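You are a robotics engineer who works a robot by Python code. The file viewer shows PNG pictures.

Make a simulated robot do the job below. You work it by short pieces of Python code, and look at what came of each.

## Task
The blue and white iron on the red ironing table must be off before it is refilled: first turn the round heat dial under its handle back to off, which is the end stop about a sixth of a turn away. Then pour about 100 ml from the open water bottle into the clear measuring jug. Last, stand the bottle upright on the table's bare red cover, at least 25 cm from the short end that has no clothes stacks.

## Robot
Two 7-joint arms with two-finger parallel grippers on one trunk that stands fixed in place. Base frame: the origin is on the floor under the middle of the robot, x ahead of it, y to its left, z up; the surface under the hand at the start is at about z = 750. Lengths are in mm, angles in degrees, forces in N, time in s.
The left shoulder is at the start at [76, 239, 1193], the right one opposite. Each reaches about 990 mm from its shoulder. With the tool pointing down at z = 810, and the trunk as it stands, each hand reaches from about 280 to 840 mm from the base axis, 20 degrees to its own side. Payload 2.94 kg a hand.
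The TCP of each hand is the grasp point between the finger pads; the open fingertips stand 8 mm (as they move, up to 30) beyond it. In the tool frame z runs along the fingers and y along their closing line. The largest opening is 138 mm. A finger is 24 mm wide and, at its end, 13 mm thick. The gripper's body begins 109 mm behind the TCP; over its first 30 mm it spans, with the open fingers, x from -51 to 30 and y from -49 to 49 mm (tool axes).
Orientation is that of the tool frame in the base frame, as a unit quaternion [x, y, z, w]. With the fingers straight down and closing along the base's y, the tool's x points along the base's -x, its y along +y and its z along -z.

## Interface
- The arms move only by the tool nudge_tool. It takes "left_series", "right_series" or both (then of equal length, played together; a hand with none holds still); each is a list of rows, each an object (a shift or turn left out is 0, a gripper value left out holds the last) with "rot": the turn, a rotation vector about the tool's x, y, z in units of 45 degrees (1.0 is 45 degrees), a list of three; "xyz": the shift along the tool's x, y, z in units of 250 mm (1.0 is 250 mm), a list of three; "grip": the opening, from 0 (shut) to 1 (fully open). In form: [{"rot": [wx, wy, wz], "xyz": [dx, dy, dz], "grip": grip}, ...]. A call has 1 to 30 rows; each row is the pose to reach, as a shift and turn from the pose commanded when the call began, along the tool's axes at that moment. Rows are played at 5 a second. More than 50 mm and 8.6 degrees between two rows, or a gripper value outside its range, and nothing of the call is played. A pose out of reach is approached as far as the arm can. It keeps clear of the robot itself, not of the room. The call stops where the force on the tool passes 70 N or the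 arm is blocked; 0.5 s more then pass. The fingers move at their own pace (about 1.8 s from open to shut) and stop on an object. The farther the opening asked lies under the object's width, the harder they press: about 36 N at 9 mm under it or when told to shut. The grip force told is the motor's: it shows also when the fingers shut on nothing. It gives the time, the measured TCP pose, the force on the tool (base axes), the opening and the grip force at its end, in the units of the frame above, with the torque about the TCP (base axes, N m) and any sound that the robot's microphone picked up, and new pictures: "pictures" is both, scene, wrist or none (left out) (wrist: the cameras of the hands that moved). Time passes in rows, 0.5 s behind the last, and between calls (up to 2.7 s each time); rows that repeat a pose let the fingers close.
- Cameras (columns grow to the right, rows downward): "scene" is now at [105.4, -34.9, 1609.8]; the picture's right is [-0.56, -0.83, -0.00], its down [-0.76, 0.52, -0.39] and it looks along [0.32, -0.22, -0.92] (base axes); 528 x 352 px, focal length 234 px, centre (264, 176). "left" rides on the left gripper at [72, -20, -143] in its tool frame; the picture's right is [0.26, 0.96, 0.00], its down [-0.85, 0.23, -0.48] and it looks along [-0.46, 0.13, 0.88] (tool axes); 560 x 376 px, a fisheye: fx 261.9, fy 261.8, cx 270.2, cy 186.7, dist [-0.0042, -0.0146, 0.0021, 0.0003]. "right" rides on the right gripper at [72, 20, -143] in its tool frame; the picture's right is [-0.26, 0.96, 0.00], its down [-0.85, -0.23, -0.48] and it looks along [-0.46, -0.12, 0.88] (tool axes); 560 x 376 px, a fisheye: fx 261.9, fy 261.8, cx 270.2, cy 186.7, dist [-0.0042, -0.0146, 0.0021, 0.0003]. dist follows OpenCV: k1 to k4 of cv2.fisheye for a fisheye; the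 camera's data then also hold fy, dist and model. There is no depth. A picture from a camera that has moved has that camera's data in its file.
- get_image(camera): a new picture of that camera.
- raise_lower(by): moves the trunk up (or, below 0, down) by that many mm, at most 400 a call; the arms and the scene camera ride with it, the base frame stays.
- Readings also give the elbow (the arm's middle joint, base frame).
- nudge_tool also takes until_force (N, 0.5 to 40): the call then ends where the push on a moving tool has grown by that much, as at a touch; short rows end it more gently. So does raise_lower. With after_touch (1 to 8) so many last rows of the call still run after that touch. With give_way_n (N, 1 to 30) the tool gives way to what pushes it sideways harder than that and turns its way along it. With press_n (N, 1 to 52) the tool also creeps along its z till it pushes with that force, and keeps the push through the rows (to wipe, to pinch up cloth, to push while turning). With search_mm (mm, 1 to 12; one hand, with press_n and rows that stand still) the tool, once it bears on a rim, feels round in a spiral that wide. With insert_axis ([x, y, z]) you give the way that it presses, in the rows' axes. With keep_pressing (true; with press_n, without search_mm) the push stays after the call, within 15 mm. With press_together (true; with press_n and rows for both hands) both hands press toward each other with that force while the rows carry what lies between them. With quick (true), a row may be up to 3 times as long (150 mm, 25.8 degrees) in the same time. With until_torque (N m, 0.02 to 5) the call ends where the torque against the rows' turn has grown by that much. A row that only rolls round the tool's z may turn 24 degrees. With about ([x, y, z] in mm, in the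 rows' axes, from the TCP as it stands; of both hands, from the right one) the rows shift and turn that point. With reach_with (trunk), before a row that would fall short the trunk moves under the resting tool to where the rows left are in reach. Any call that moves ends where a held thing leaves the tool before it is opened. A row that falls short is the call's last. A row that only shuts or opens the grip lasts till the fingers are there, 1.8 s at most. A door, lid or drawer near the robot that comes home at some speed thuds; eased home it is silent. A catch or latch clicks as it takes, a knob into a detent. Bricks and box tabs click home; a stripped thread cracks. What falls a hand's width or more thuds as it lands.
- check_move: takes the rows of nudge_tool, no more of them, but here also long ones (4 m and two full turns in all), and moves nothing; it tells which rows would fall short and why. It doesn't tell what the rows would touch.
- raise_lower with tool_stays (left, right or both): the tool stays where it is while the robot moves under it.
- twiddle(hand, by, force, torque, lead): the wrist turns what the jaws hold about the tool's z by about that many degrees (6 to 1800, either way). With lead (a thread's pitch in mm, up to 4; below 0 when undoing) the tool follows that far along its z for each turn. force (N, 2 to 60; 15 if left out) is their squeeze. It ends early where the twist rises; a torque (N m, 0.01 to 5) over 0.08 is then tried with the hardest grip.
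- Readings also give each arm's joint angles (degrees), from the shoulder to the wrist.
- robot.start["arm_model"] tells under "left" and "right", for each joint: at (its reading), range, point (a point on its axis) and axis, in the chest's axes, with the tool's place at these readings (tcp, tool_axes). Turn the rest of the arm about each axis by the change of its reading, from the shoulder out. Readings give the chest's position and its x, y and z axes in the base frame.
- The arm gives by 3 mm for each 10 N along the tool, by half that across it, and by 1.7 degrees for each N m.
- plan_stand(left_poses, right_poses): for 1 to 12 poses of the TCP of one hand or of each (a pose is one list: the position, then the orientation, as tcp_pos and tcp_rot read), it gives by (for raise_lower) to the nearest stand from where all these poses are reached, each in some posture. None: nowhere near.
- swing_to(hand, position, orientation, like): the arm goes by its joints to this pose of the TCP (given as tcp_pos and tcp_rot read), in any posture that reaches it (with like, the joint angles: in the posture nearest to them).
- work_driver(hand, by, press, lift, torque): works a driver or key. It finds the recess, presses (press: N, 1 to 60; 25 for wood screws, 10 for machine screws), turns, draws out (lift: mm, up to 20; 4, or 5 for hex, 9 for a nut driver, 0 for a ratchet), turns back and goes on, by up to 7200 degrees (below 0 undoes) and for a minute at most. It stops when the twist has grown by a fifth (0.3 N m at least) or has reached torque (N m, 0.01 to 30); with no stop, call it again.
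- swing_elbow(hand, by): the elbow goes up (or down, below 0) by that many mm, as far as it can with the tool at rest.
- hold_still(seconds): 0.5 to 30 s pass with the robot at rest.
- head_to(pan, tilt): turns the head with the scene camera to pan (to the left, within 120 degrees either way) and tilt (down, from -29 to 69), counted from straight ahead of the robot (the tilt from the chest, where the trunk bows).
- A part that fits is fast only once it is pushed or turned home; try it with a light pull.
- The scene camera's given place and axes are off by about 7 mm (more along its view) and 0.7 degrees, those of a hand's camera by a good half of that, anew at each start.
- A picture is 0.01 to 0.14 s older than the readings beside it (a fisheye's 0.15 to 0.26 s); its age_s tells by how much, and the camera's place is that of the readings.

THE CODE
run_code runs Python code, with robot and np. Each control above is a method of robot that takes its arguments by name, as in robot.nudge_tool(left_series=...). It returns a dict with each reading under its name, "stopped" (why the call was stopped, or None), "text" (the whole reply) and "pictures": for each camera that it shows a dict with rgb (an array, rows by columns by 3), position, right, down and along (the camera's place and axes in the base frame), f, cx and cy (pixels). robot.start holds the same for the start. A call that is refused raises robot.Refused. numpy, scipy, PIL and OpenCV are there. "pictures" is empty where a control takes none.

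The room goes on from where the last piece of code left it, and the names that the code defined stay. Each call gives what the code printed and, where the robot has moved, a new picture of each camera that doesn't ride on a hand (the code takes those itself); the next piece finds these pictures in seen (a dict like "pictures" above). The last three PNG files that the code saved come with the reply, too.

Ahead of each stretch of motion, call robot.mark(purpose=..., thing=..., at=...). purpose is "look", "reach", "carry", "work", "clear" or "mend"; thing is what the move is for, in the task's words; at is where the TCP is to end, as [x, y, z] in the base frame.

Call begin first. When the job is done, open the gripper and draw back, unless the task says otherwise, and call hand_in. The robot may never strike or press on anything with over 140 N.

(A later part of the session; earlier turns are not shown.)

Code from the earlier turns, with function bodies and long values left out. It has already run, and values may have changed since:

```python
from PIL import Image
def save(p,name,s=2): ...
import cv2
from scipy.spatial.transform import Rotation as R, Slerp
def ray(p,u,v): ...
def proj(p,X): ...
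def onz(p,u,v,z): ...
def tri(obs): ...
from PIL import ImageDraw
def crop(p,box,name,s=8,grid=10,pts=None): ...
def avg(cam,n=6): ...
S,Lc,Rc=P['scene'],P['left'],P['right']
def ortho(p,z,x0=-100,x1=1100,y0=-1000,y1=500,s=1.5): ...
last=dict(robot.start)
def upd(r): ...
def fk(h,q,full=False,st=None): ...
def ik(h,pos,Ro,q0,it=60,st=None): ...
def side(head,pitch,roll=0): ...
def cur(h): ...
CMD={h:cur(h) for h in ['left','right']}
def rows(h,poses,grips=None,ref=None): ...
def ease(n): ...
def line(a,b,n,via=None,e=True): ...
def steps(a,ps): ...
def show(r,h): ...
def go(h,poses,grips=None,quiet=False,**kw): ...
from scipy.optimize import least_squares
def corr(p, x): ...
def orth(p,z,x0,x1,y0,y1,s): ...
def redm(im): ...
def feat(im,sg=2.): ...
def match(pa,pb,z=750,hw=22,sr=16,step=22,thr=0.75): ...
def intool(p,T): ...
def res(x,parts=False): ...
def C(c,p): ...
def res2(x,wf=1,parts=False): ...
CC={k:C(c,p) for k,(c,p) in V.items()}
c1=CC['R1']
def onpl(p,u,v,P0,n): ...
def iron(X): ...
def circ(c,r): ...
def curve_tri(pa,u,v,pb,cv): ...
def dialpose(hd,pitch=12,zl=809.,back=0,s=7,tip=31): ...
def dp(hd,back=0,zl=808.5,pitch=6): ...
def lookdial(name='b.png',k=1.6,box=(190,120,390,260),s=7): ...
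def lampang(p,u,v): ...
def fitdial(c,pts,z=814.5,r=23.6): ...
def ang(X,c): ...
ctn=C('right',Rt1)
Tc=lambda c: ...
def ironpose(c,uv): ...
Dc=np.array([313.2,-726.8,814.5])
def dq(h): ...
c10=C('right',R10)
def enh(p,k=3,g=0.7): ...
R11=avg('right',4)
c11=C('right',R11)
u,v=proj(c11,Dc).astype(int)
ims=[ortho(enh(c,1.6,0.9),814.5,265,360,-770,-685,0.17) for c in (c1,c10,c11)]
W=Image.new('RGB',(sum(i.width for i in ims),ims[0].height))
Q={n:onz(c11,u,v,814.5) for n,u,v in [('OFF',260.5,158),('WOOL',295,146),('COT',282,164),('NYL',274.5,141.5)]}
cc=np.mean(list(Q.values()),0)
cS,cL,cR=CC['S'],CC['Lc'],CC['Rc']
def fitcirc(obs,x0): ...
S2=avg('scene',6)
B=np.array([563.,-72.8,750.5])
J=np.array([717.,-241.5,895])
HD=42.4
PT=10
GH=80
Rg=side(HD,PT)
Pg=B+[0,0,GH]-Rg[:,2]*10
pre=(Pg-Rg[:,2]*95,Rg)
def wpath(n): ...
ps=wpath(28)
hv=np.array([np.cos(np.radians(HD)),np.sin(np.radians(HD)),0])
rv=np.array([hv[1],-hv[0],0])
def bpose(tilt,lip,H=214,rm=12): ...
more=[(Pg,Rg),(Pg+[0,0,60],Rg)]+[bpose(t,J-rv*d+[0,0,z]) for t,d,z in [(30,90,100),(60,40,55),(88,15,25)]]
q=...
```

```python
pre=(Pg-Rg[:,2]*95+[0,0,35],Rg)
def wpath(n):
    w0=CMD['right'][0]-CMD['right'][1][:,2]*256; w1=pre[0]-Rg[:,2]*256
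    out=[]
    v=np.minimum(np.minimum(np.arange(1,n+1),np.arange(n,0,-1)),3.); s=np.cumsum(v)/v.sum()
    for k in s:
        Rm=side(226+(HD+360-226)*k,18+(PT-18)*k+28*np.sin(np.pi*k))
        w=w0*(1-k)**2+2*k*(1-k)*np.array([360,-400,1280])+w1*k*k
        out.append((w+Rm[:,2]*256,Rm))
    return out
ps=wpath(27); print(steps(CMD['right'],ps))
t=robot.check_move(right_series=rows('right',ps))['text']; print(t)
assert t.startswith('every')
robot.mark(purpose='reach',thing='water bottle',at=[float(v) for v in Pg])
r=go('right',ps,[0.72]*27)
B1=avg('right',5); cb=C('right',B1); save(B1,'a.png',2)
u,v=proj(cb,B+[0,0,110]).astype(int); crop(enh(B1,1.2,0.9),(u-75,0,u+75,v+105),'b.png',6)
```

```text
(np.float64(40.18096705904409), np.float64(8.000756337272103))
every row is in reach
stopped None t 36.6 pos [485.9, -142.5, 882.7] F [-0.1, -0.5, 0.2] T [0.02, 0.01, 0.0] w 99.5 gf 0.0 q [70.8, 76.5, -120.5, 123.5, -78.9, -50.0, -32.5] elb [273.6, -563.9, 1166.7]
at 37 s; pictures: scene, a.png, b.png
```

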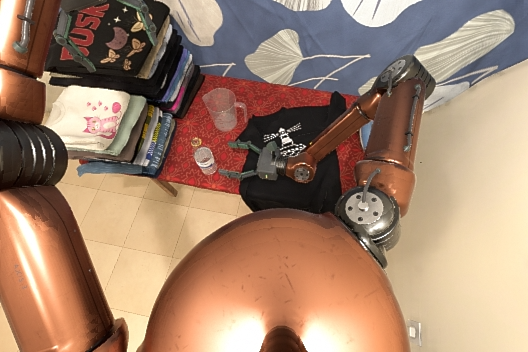

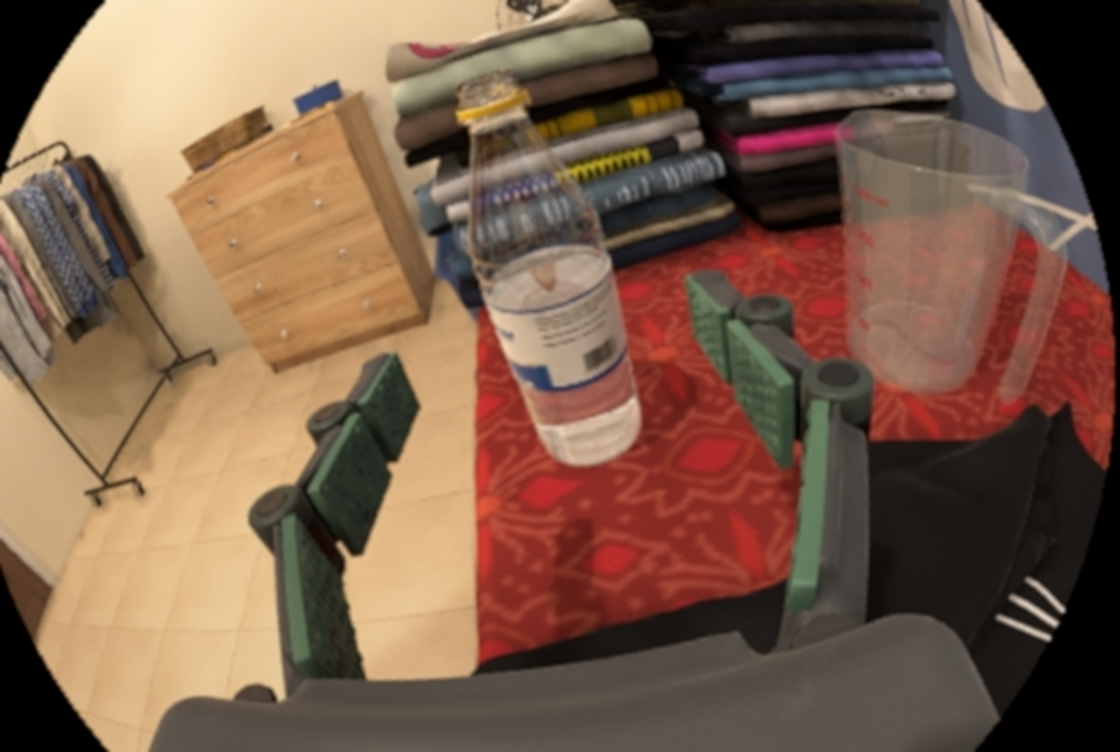

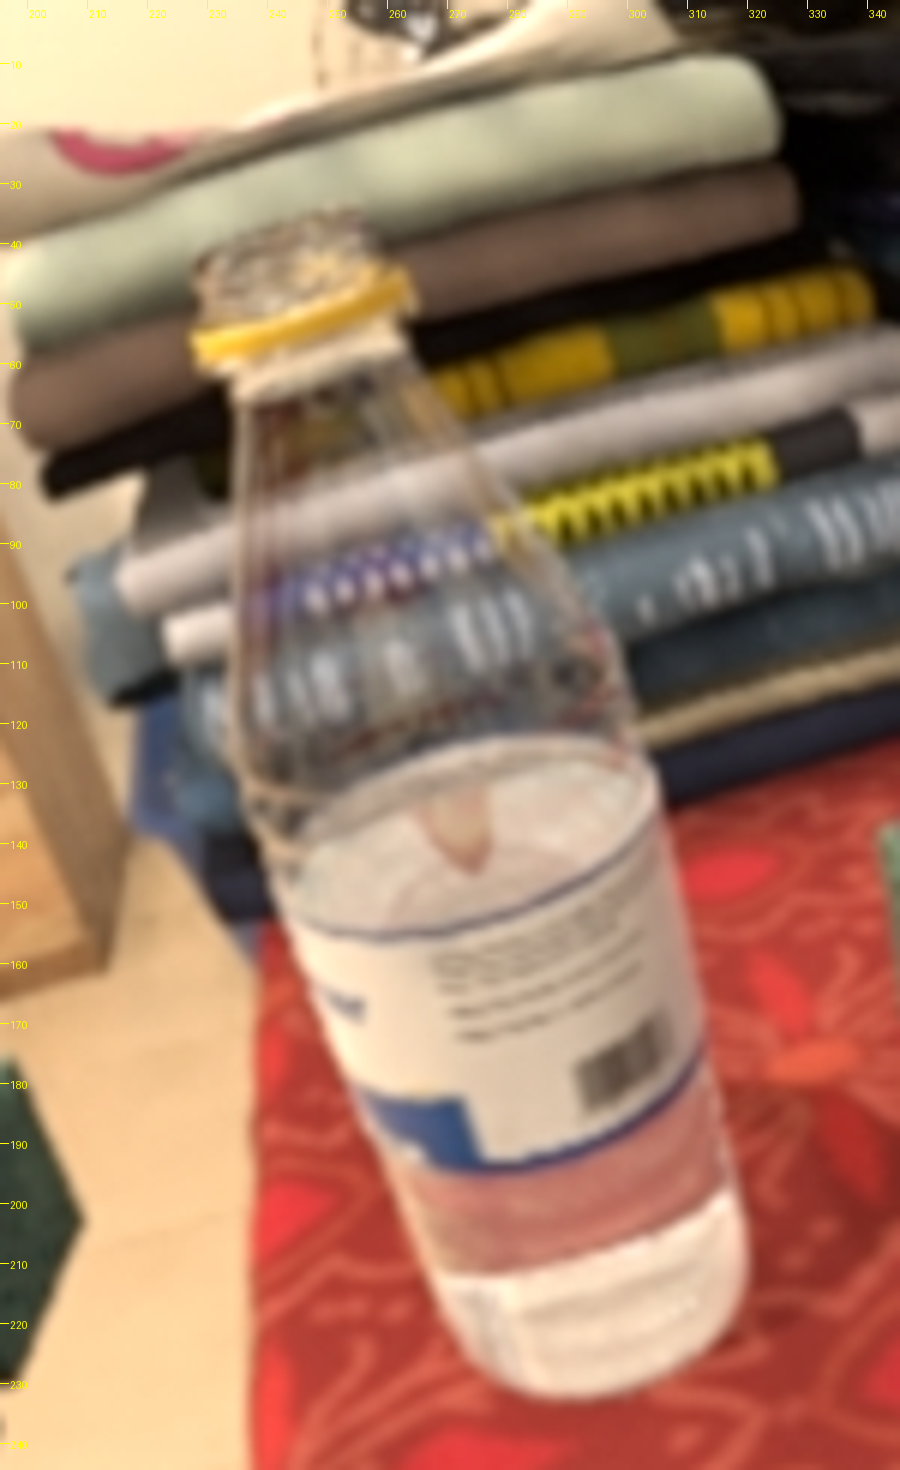

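```python
def vplane(c,P0,hw,z0,z1,s=0.2,g=10):
    n=np.array(P0[:2])-c['position'][:2]; n/=np.linalg.norm(n); e=np.array([n[1],-n[0],0])
    U,Z=np.meshgrid(np.arange(-hw,hw,s),np.arange(z1,z0,-s))
    X=np.stack([P0[0]+U*e[0],P0[1]+U*e[1],Z],-1); uv=proj(c,X).astype(np.float32)
    im=Image.fromarray(cv2.remap(np.asarray(c['rgb']),uv[...,0],uv[...,1],cv2.INTER_CUBIC)); d=ImageDraw.Draw(im)
    for z in range(int(np.ceil(z0/g)*g),int(z1),g):
        d.text((2,(z1-z)/s-5),str(z),fill=(0,255,0))
        for u in range(-int(hw//g)*g,int(hw),g): d.ellipse([(u+hw)/s-1,(z1-z)/s-1,(u+hw)/s+1,(z1-z)/s+1],fill=(0,255,0) if u else (255,0,255))
    return im
print(cb['position'], 'ring',tri([(cS,195.7,141.7),(cL,257,29.8),(cR,479.2,148.3),(cb,246,52)]))
vplane(enh(cb,1.1,1),B,50,725,975).save('a.png')
crop(enh(B1,1.3,1.3),(232,112,316,170),'b.png',14)
crop(enh(B1,1.4,1),(405,45,555,210),'c.png',7)
```

```text
[ 409.   -240.67  977.5 ] ring (array([563.07, -72.88, 949.1 ]), [0.7, 0.7, 0.4, 1.6])
at 37 s; pictures: a.png, b.png, c.png
```

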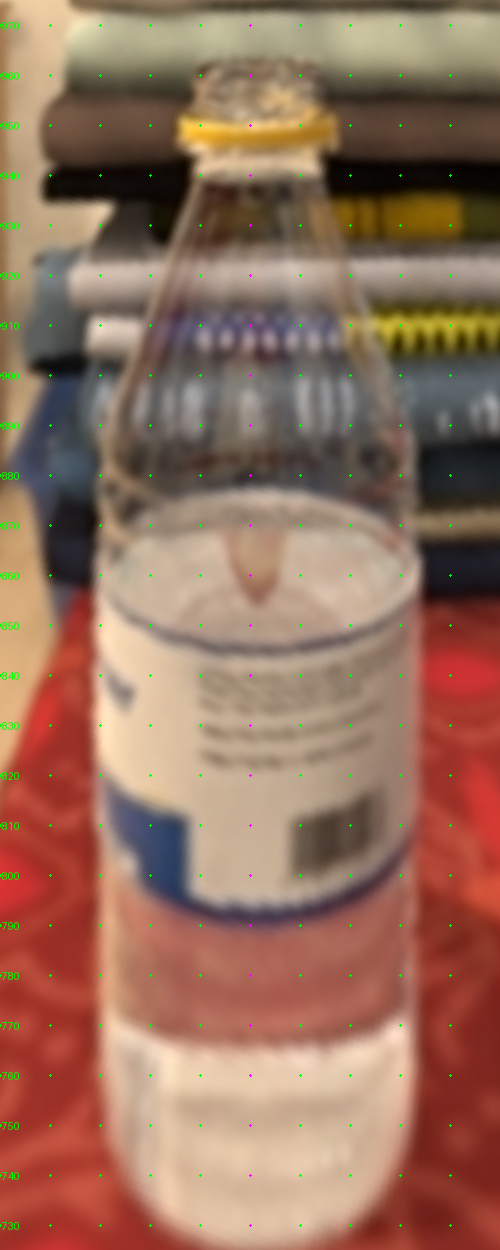

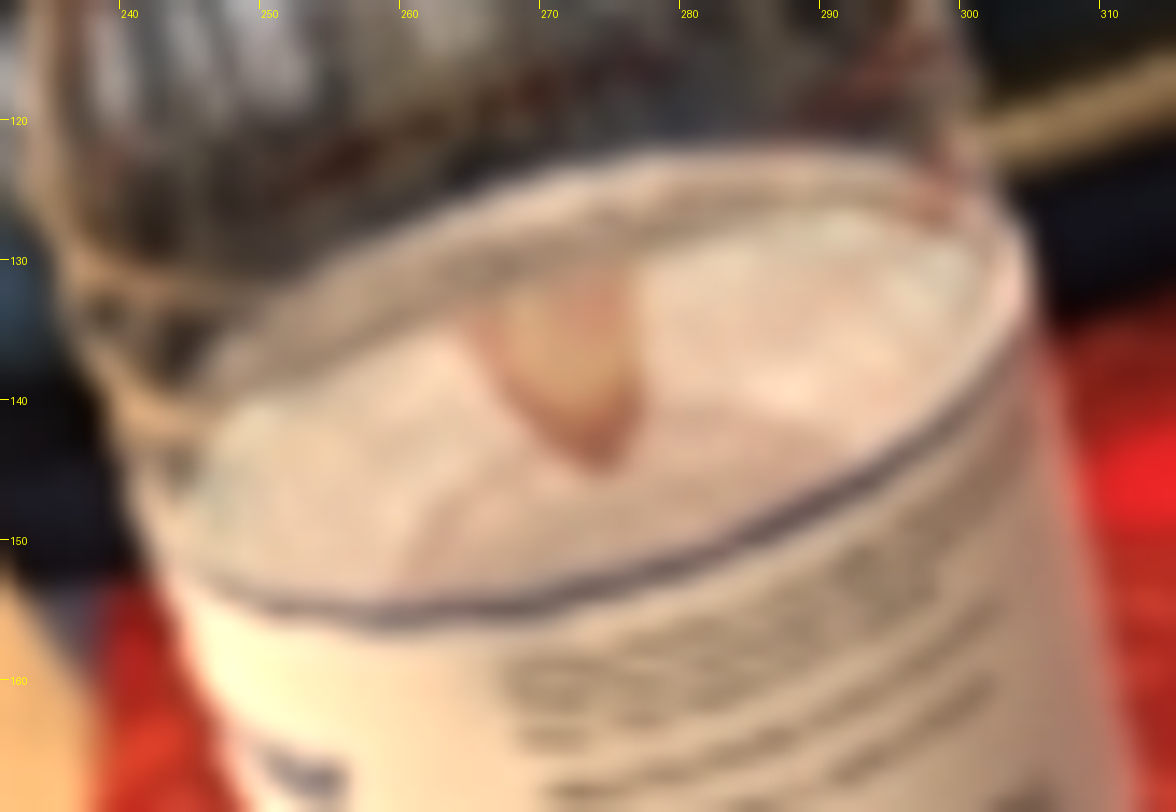

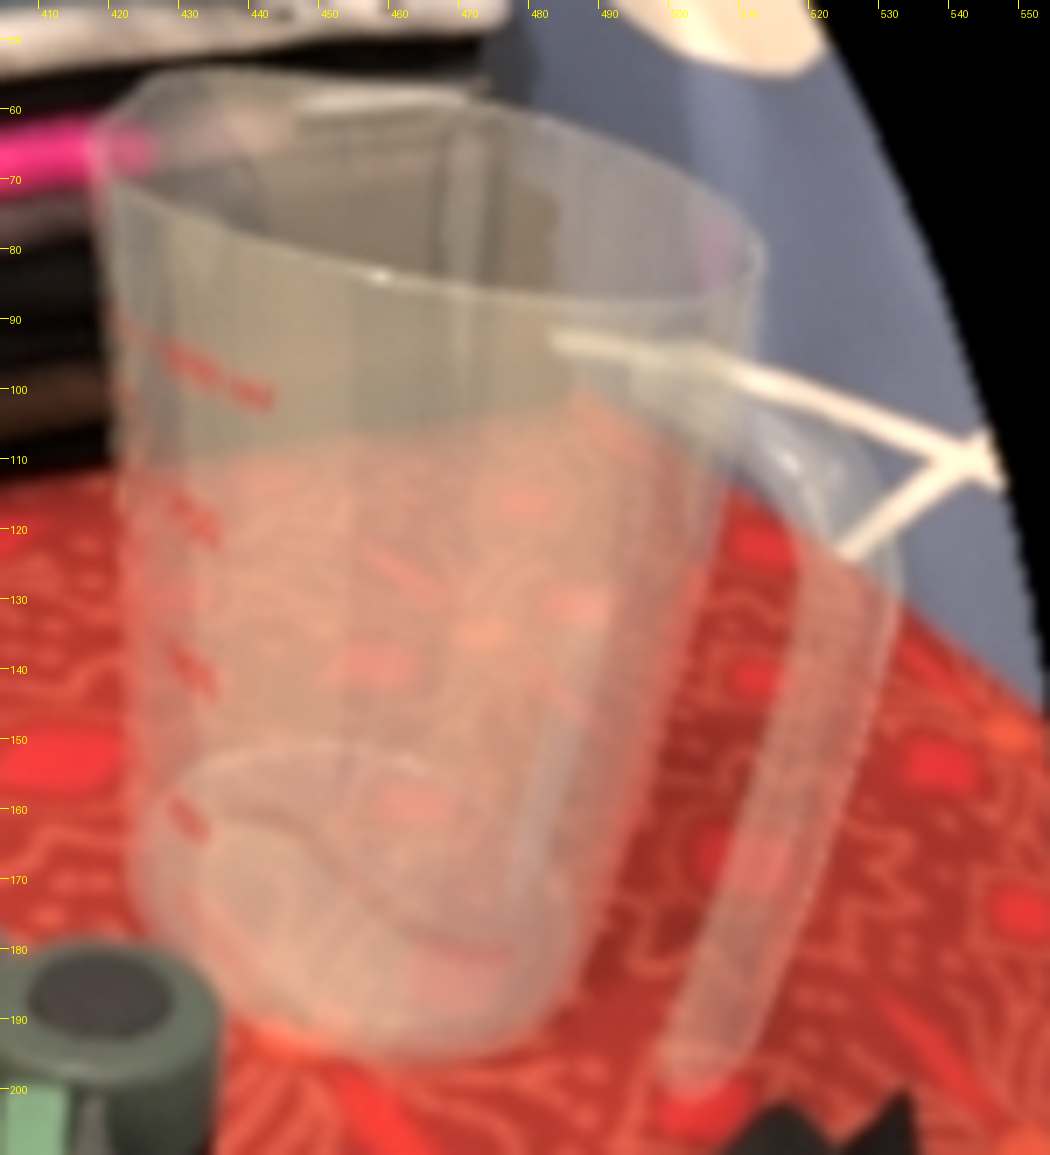

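```python
prof=np.array([(1.5,24),(8,30.8),(136,30.8),(150,27),(189.5,11.5),(211,10.8)])
gx,gy,gz=np.meshgrid(np.arange(-31.5,32,1.),np.arange(-31.5,32,1.),np.arange(2,211,1.),indexing='ij')
m=np.hypot(gx,gy)<np.interp(gz,prof[:,0],prof[:,1]); vx,vz=gx[m],gz[m]
def cap(t,head=0):
    t=np.radians(t); return ((vz*np.cos(t)-vx*np.sin(t))<211*np.cos(t)-10.8*np.sin(t)+head).sum()/1000
print('total',len(vx)/1000,'now',(vz<104.4).sum()/1000,[(t,round(cap(t))) for t in range(66,92,2)])
print('jug rim',fitcirc([(cL,[(128,92),(131,80),(144,70),(157,66.7),(169,71),(178,82),(181.5,96),(130,109),(138,120)]),(cS,[(221,87.5),(229,89.5),(234.5,96),(234,103),(228,109.5),(220,112),(213,111)]),(cb,[(418,66),(428,74),(445,81),(470,86),(495,87.5),(513,82),(505,71),(485,62)])],[715,-245,890,55]))
Sb=avg('scene',8); Lb=avg('left',8)
ps=line(CMD['right'],(Pg,Rg),6,via=Pg-Rg[:,2]*45)
robot.mark(purpose='reach',thing='water bottle',at=[float(v) for v in Pg])
r=go('right',ps+[ps[-1]]*2,[0.72,0.7,0.68,0.65,0.62,0.6]+[58/138]*2)
B2=avg('right',3); save(B2,'a.png',2)
```

```text
total 491.852 now 304.172 [(66, 468), (68, 461), (70, 452), (72, 441), (74, 427), (76, 408), (78, 383), (80, 348), (82, 307), (84, 264), (86, 219), (88, 174), (90, 129)]
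jug rim (array([ 715.93, -240.14,  896.98,   58.9 ]), np.float64(2.2095015235276065))
stopped None t 39.0 pos [556.0, -79.2, 833.3] F [0.6, -0.5, 1.5] T [0.02, 0.01, -0.01] w 61.5 gf 11.5 q [69.7, 60.7, -115.8, 109.6, -70.6, -49.9, -33.1] elb [339.5, -507.2, 1111.7]
at 39 s; pictures: scene, a.png
```

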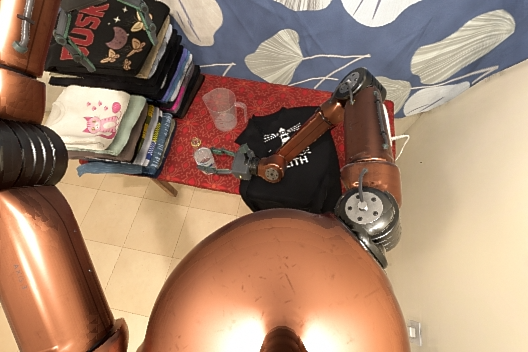

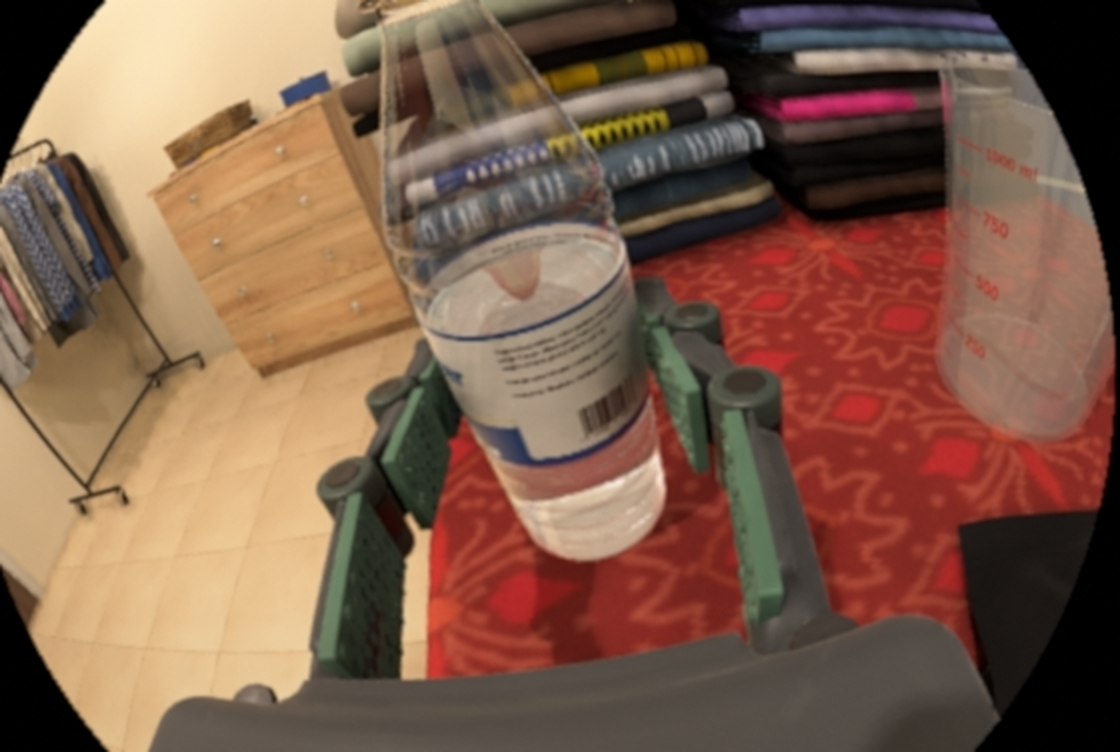

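```python
J=np.array([716.3,-241.,896.5])
def bp(t):
    d=np.interp(t,[0,60,72,90],[0,30,20,15]); z=np.interp(t,[60,72,82,90],[55,42,30,24])
    return bpose(t,J-rv*d+[0,0,z],H=211)
def clear(p):
    Rt_=p[1]@Rg.T
    zz=np.arange(0,212,3.); rr=np.interp(zz,[0,137,190,196,201,211],[31.5,31.5,12.5,16,16,12.5])
    pts=np.concatenate([circ(B+[0,0,z],r_) for z,r_ in zip(zz,rr)])
    W=(pts-Pg)@Rt_.T+p[0]
    dr=np.linalg.norm(W[:,:2]-J[:2],axis=1)-60; dz=W[:,2]-J[2]
    return round(float(np.hypot(np.maximum(dr,0),np.maximum(dz,0)).min()),1),round(float(W[:,2].min()-750.5),1)
def carry(n,t1=72):
    e=bp(t1); out=[]
    for s in ease(n):
        p=Pg*(1-s)**2+2*s*(1-s)*(Pg+[0,0,75])+e[0]*s*s
        k=np.clip((s-0.08)/0.92,0,1)
        out.append((p,R.from_rotvec(hv*np.radians(t1*k)).as_matrix()@Rg))
    return out
ps=carry(18); print(steps(CMD['right'],ps),[clear(p) for p in ps],[clear(bp(t)) for t in (60,66,78,84,88)])
robot.mark(purpose='carry',thing='water bottle, to the measuring jug',at=[float(v) for v in ps[-1][0]])
r=go('right',ps,[55/138]*len(ps))
def weigh(s=3):
    r=upd(robot.hold_still(seconds=s)); print('t',r['clock'],'R',r['right_ft_force'],r['right_ft_torque'],'L',r['left_ft_force']); return r
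r=weigh(3); print(r['text'])
B3=avg('right',2); save(B3,'a.png',2); L3=avg('left',4); S3=avg('scene',6)
crop(enh(L3,1.3,1),(115,5,295,140),'b.png',6); crop(enh(S3,1.1,1),(170,75,270,175),'c.png',9)
```

```text
(np.float64(9.497411193755305), np.float64(6.494900697799252)) [(136.1, 1.3), (136.0, 5.1), (135.6, 10.7), (131.6, 16.0), (126.0, 22.0), (119.5, 28.8), (111.7, 36.4), (103.1, 44.5), (93.5, 52.9), (83.2, 61.5), (71.8, 69.8), (60.0, 77.8), (48.4, 85.1), (37.7, 91.6), (28.5, 96.9), (21.4, 100.9), (17.0, 103.4), (15.4, 104.3)] [(19.3, 78.6), (17.5, 90.9), (14.3, 117.9), (13.6, 133.1), (13.9, 144.6)]
stopped None t 43.0 pos [608.6, -140.0, 910.5] F [0.1, 1.0, -3.0] T [-0.07, -0.01, 0.01] w 60.7 gf 21.2 q [78.7, 70.5, -113.1, 100.0, -102.0, -43.8, 77.3] elb [318.3, -532.1, 1184.0]
t 46.0 R [0.7, -0.1, -2.9] [-0.05, 0.0, 0.01] L [0.9, -0.6, 0.1]
clock: 46.0
left_tcp_pos: [673.7, -24.8, 1236.2]
left_tcp_rot: [0.001, 1.0, 0.0, 0.0]
left_ft_force: [0.9, -0.6, 0.1]
left_mean force: [-0.04, 0.15, 0.11]
left_ft_torque: [-0.02, -0.01, -0.01]
left_width: 137.9
left_grip_force: 0.1
left_joint angles: [118.2, 20.0, -58.9, 44.8, 97.1, -115.2, 54.9]
left_elbow: [415.0, 177.6, 1343.2]
right_tcp_pos: [608.5, -140.0, 910.2]
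right_tcp_rot: [0.713, -0.128, 0.322, -0.609]
right_ft_force: [0.7, -0.1, -2.9]
right_mean force: [-0.02, 0.08, -3.01]
right_ft_torque: [-0.05, 0.0, 0.01]
right_width: 60.7
right_grip_force: 21.3
right_joint angles: [78.7, 70.5, -113.0, 100.0, -102.0, -43.8, 77.2]
right_elbow: [317.3, -532.0, 1182.3]
trunk travel left (down, up): [-336.0, 398.0]
chest position: [33.6, -0.4, 1166.7]
chest axes: [[0.9956, 0.0, -0.0942], [0.0, 1.0, 0.0004], [0.0942, -0.0004, 0.9956]]
head pan, tilt: [-34.0, 67.0]
at 46 s; pictures: scene, a.png, b.png, c.png
```

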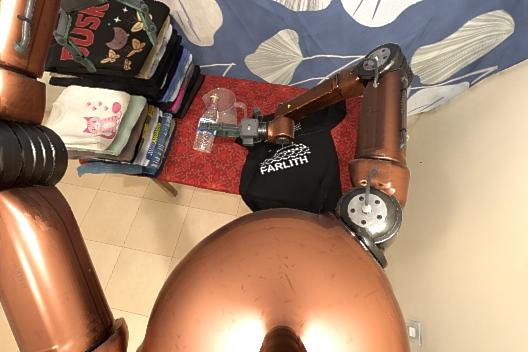

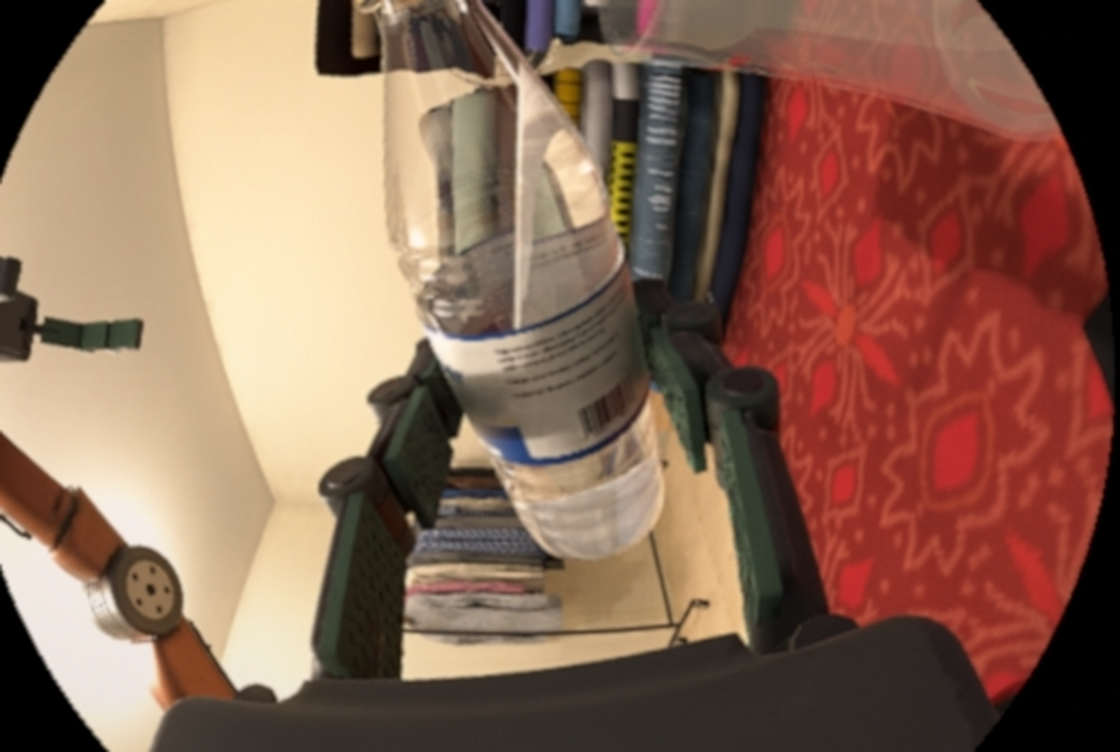

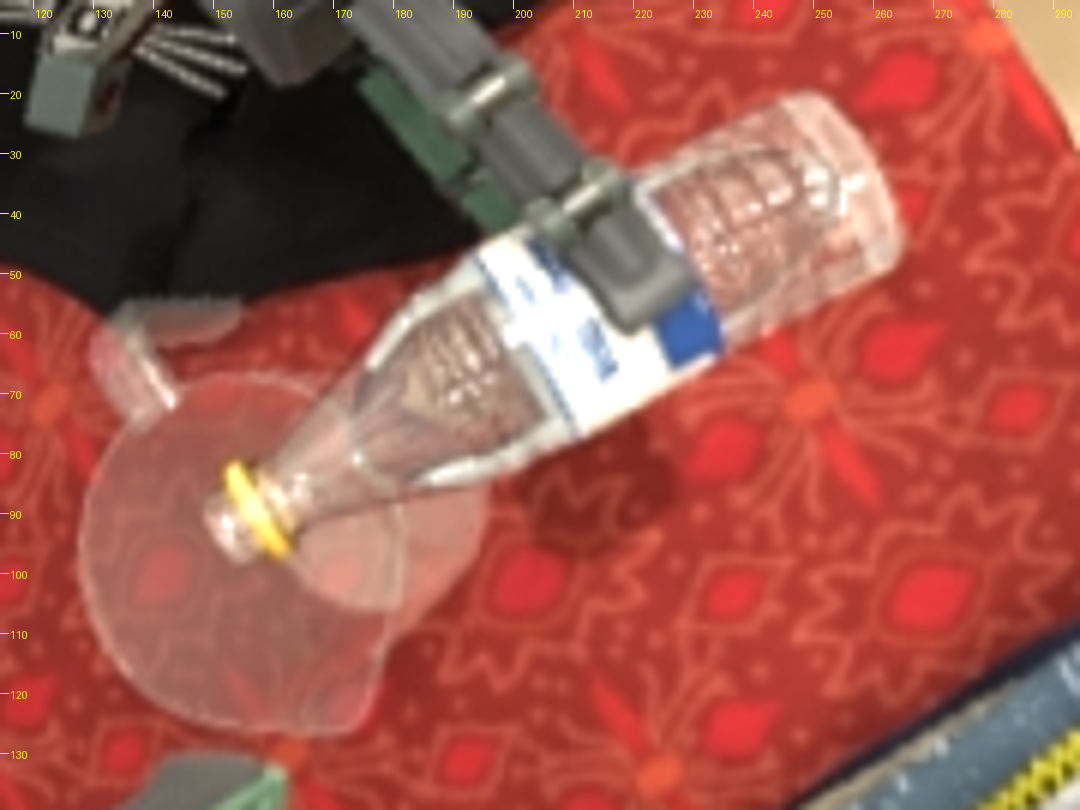

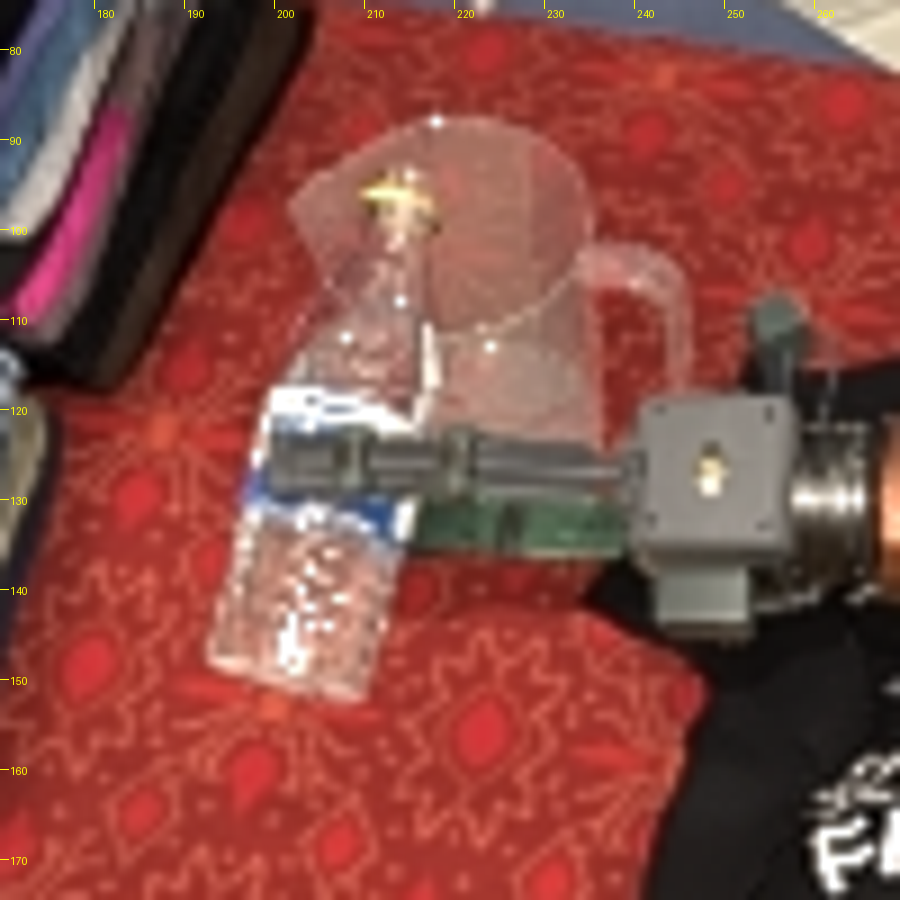

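```python
def bframe(T):
    Rt_=T[1]@Rg.T; return (B-Pg)@Rt_.T+T[0],Rt_
vy=gy[m]; VOX=np.stack([vx,vy,vz],1)
def level(T,Vml):
    o,Rb=bframe(T); z=VOX@Rb[2]+o[2]; return np.partition(z,int(Vml*1000))[int(Vml*1000)]
def waterline(T,Vml):
    o,Rb=bframe(T); h=level(T,Vml); n=Rb[2]; k=np.hypot(n[0],n[1]); ph=np.arctan2(n[1],n[0]); out=[]
    for z in np.arange(2,211,3.):
        r_=np.interp(z,prof[:,0],prof[:,1]); c=(h-o[2]-n[2]*z)/(k*r_)
        if abs(c)<=1:
            for s in(1,-1):
                a_=ph+s*np.arccos(c); out.append(o+Rb@[r_*np.cos(a_),r_*np.sin(a_),z])
    return np.array(out)
def outline(T):
    o,Rb=bframe(T); return np.array([o+Rb@(rv*s*r_+[0,0,z]) for z,r_ in [(20,31.5),(40,31.5),(113,31.7),(125,31.5),(136,31.5),(150,27.7),(170,20),(189.5,12.3)] for s in (1,-1)])
def wview(p,T,Vml,name):
    ctt=dict(ctn); ctt['position']=ctn['position']-[0,2.0,0]
    pts=proj(ctt,(np.r_[waterline(T,Vml),outline(T)]-T[0])@T[1])
    crop(p,(175,0,345,200),name,6,pts=pts)
T3=cur('right'); print('tilt',np.degrees(np.arccos(bframe(T3)[1][2,2])),level(T3,304),level(T3,294))
wview(B3,T3,304,'a.png')
cL3=C('left',L3); crop(enh(L3,1.1,1),(140,10,275,110),'b.png',9,pts=proj(cL3,waterline(T3,304)))
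print(tri([(cL3,157.5,89),(C('scene',S3),213.8,97)]),bframe(T3)[0]+bframe(T3)[1]@[0,0,198.6])
```

```text
tilt 72.08621805679465 918.6910097625549 917.4526087217578
(array([ 688.61, -212.08,  952.22]), [0.1, 0.1]) [ 690.71 -215.51  946.18]
at 46 s; pictures: a.png, b.png
```

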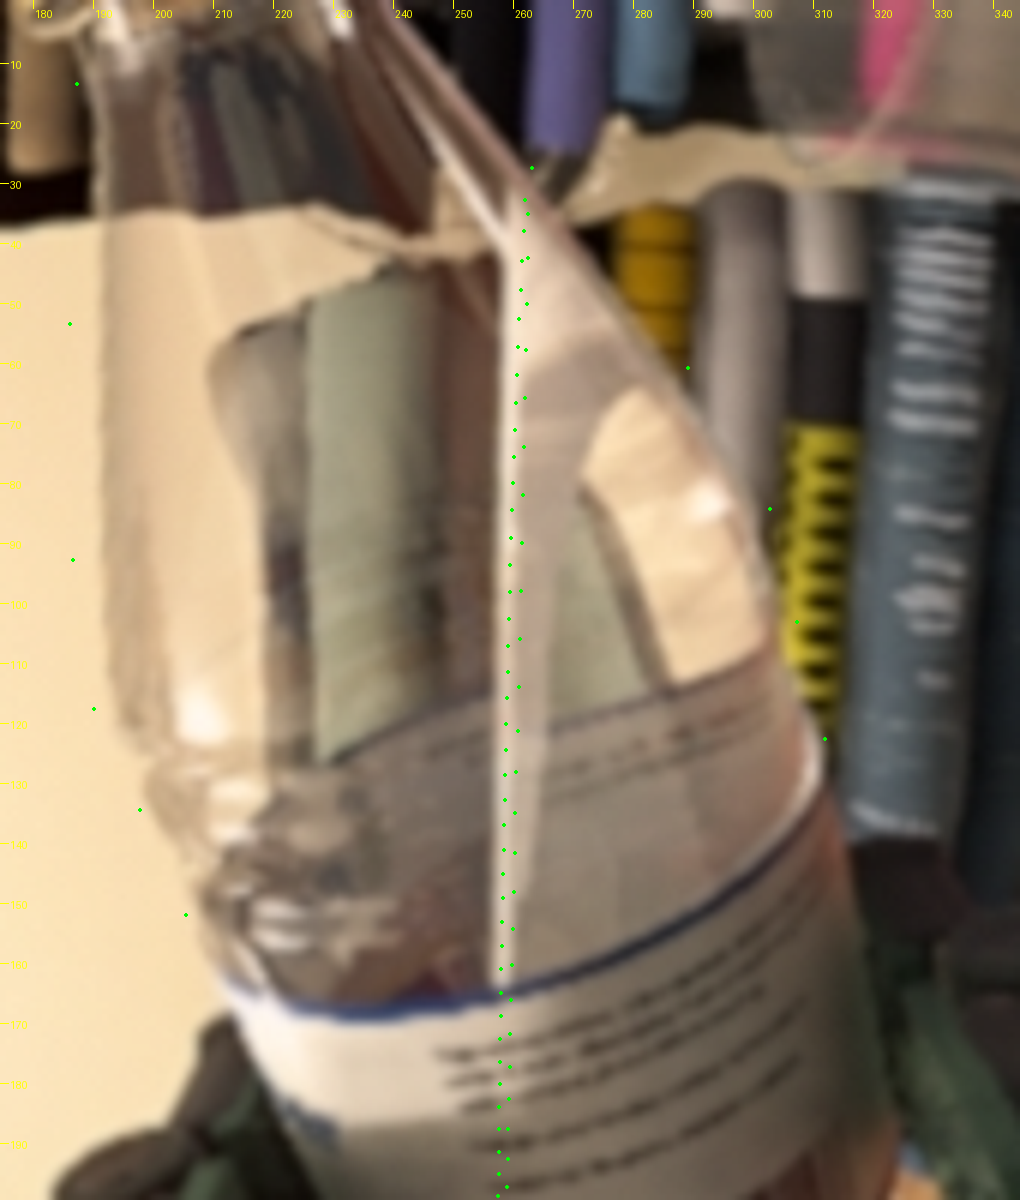

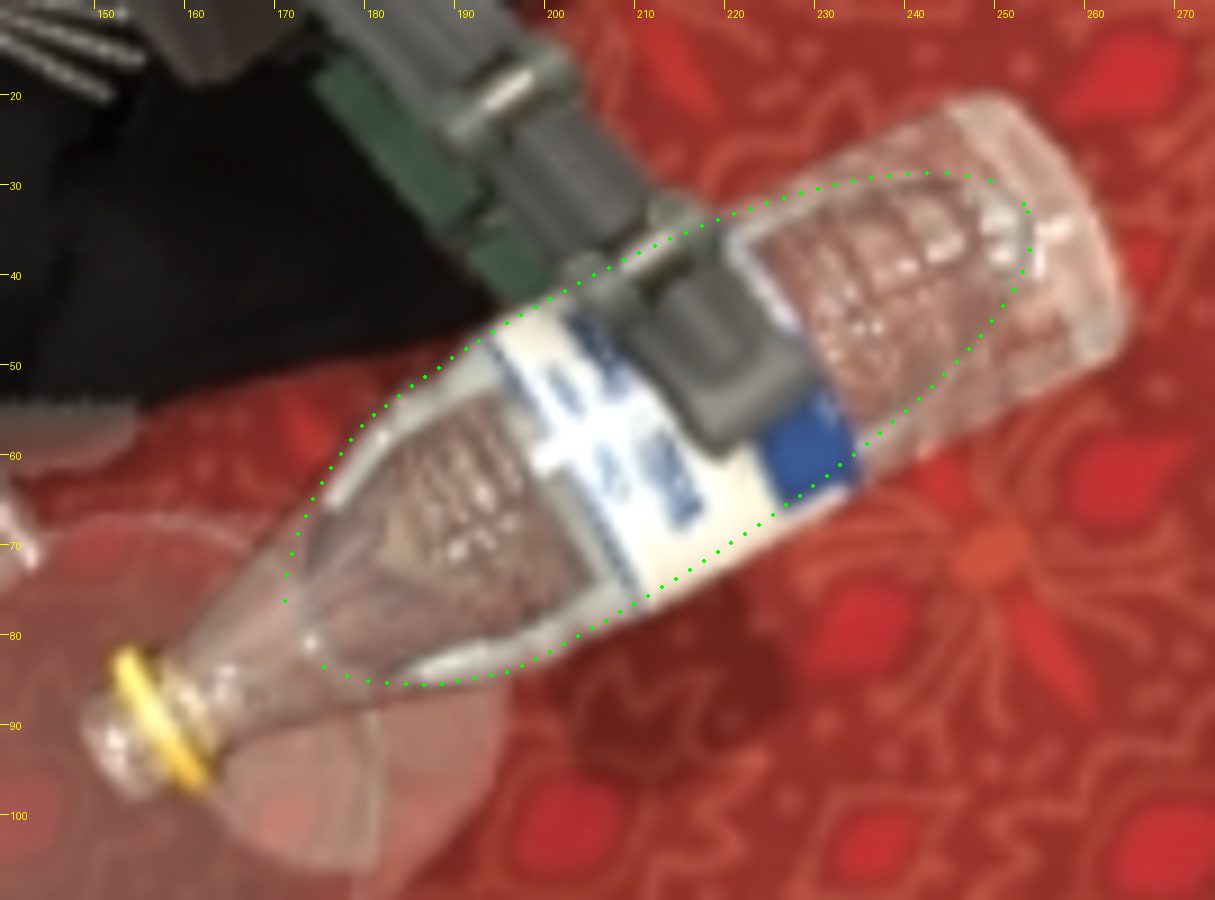

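```python
def weigh(s=3):
    r=upd(robot.hold_still(seconds=s)); print('t',r['clock'],'R',r['right_mean force'],r['right_ft_torque'],'L',r['left_mean force']); return r
ts=[73,75,77,79,80.5,82,83,84,85,85.6,86]
robot.mark(purpose='work',thing='pour water from the bottle into the measuring jug',at=[float(v) for v in bp(86)[0]])
r=go('right',[bp(t) for t in ts])
p=robot.get_image(camera='left')['pictures']['left']; crop(enh(p,1.3,1),(115,5,295,140),'c.png',6)
r=weigh(2); r=weigh(3)
B4=avg('right',1); L4=avg('left',1); T4=cur('right'); tl=np.degrees(np.arccos(bframe(T4)[1][2,2])); print(tl,cap(tl))
wview(B4,T4,cap(tl),'a.png'); crop(enh(L4,1.3,1),(115,5,295,140),'b.png',6)
```

```text
stopped None t 48.5 pos [609.2, -140.1, 926.1] F [0.1, 1.0, -3.2] T [-0.02, 0.04, 0.01] w 60.7 gf 21.2 q [79.5, 71.2, -113.2, 100.3, -102.7, -45.7, 92.1] elb [315.2, -533.0, 1188.8]
t 51.1 R [0.01, 0.04, -2.86] [-0.04, 0.03, -0.04] L [-0.02, -0.08, 0.08]
t 54.2 R [-0.01, 0.05, -2.49] [0.0, 0.02, 0.01] L [0.12, 0.02, -0.13]
85.90068833048073 220.97
at 55 s; pictures: scene, c.png, a.png, b.png
```

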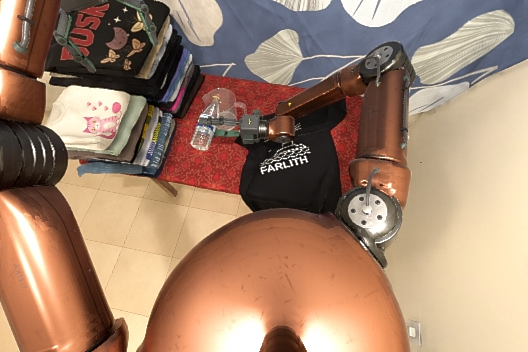

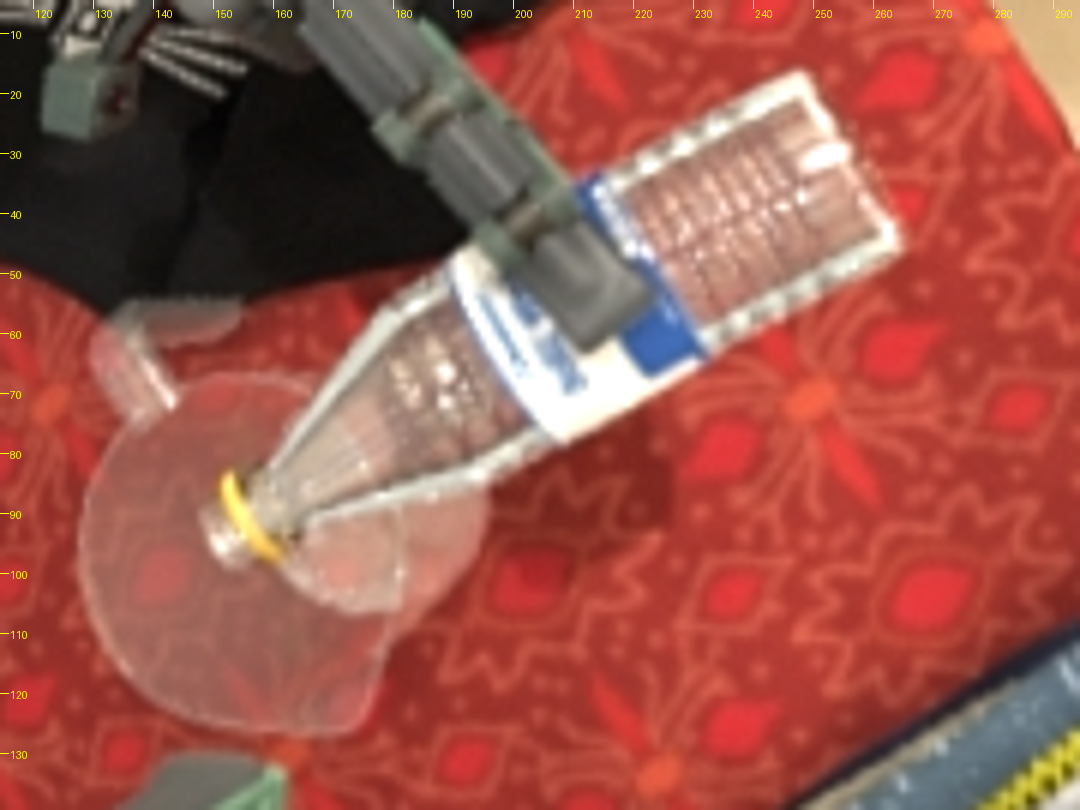

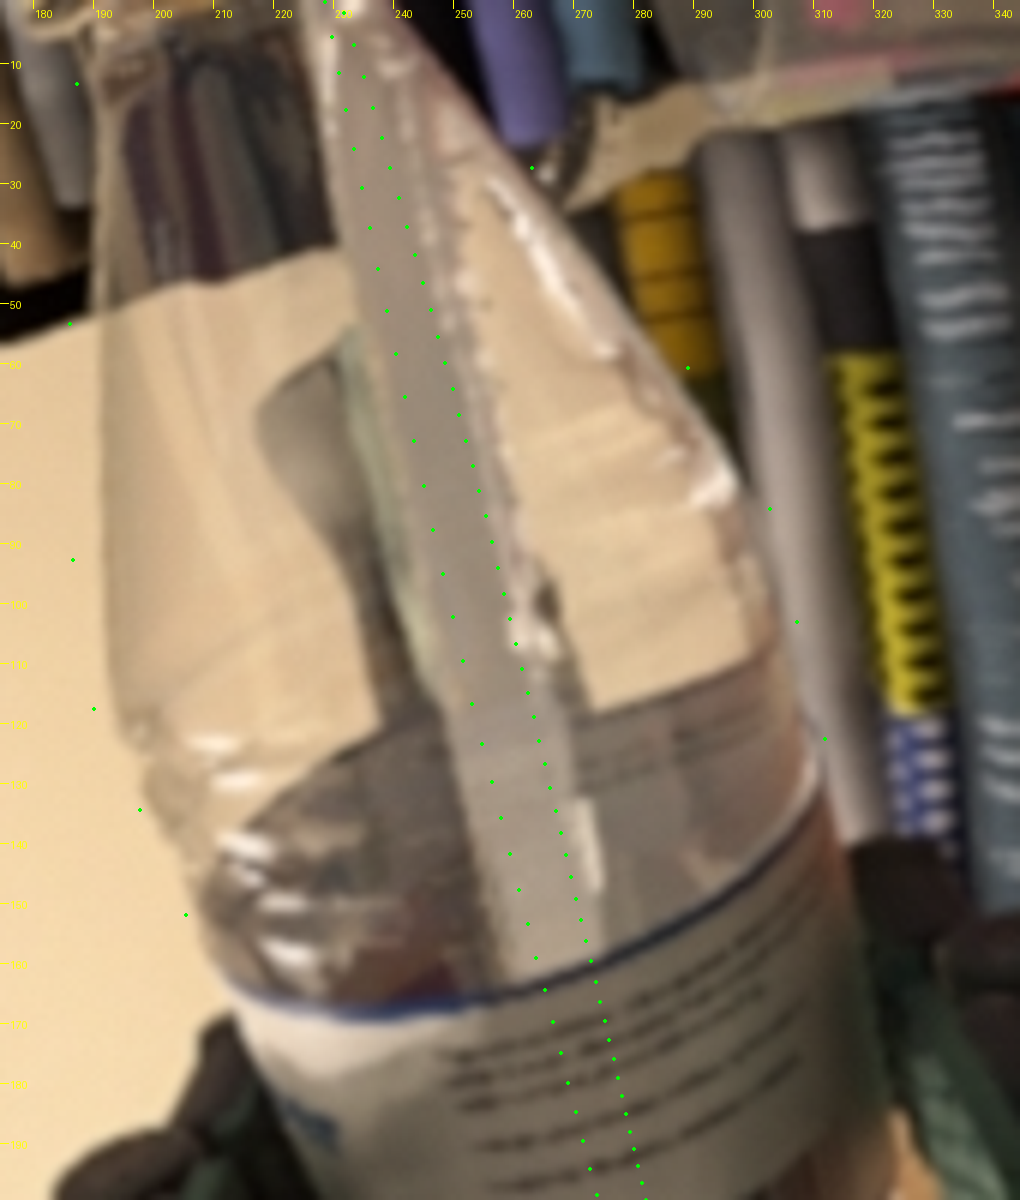

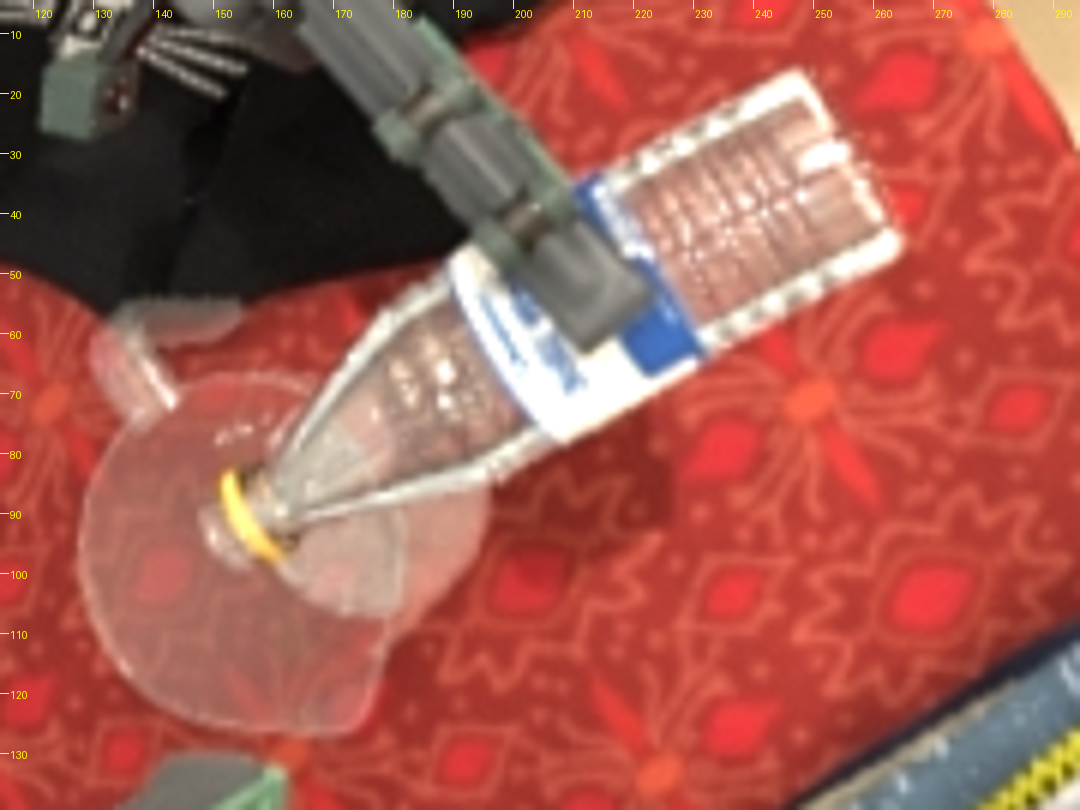

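```python
r=weigh(3)
B5=avg('right',2); T5=cur('right')
ctt=dict(ctn); ctt['position']=ctn['position']-[0,2.0,0]
def edges(T,Vml,rowsv=(60,100,130,150)):
    W=waterline(T,Vml); uv=proj(ctt,(W-T[0])@T[1]); out=[]
    for k in(0,1):
        e=uv[k::2]; o=np.argsort(e[:,1]); out.append(np.interp(rowsv,e[o,1],e[o,0]))
    return np.array(out).ravel()
print('72',edges(T3,304))
for Vm in (304,280,260,240,220,200): print(Vm,edges(T5,Vm))
for p in (B3,B4,B5):
    g=np.asarray(p['rgb']).astype(float).mean(2)
    for v in (130,150): print(v,g[v-2:v+3,244:282].mean(0).round().astype(int))
wview(B5,T5,245,'a.png')
```

```text
t 60.4 R [0.16, -0.1, -2.51] [-0.03, 0.0, -0.01] L [0.04, 0.15, 0.12]
72 [262.08 261.22 260.53 260.06 260.73 259.41 258.68 258.27]
304 [221.7  230.38 237.87 243.79 235.29 246.71 254.45 259.61]
280 [227.12 235.79 243.17 248.85 239.21 250.26 257.83 262.86]
260 [231.69 240.35 247.63 253.11 242.43 253.18 260.6  265.52]
240 [236.34 244.98 252.14 257.41 245.65 256.11 263.38 268.18]
220 [241.07 249.69 256.73 261.79 248.89 259.07 266.18 270.87]
200 [245.94 254.53 261.43 266.28 252.21 262.1  269.04 273.61]
130 [111 110 109 108 107 106 105 105 103 102 102 102 114 152 191 200 184 173 172 170 158 138 127 123 122 123 120 117 118 121 122 123 123 122 121 122 124 124]
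150 [ 95  94  90  85  82  81  82  84  83  82  80  82 107 155 194 195 170 146 132 124 123 122 123 124 124 124 124 124 125 124 123 123 123 120 114 113 113 113]
130 [ 91  90  88  88  85  85  95 120 144 153 151 151 152 153 153 153 153 152 152 152 151 148 148 152 154 148 134 117 107 104 105 105 106 105 102 104 105 107]
150 [ 75  75  73  70  68  68  67  67  68  72  82  99 116 125 134 145 153 156 155 154 154 154 153 154 154 153 152 152 154 154 145 127 113 110 112 114 113 108]
130 [ 91  90  89  87  87  86  87  88  87  97 123 145 152 153 154 153 152 150 151 151 150 149 148 149 149 149 150 151 147 135 118 111 110 107 104 104 106 106]
150 [ 75  75  72  69  68  68  67  67  68  72  78  80  79  80  92 108 121 130 142 150 152 153 154 154 154 154 153 153 153 155 156 155 150 140 122 114 113 109]
at 61 s; pictures: scene, a.png
```

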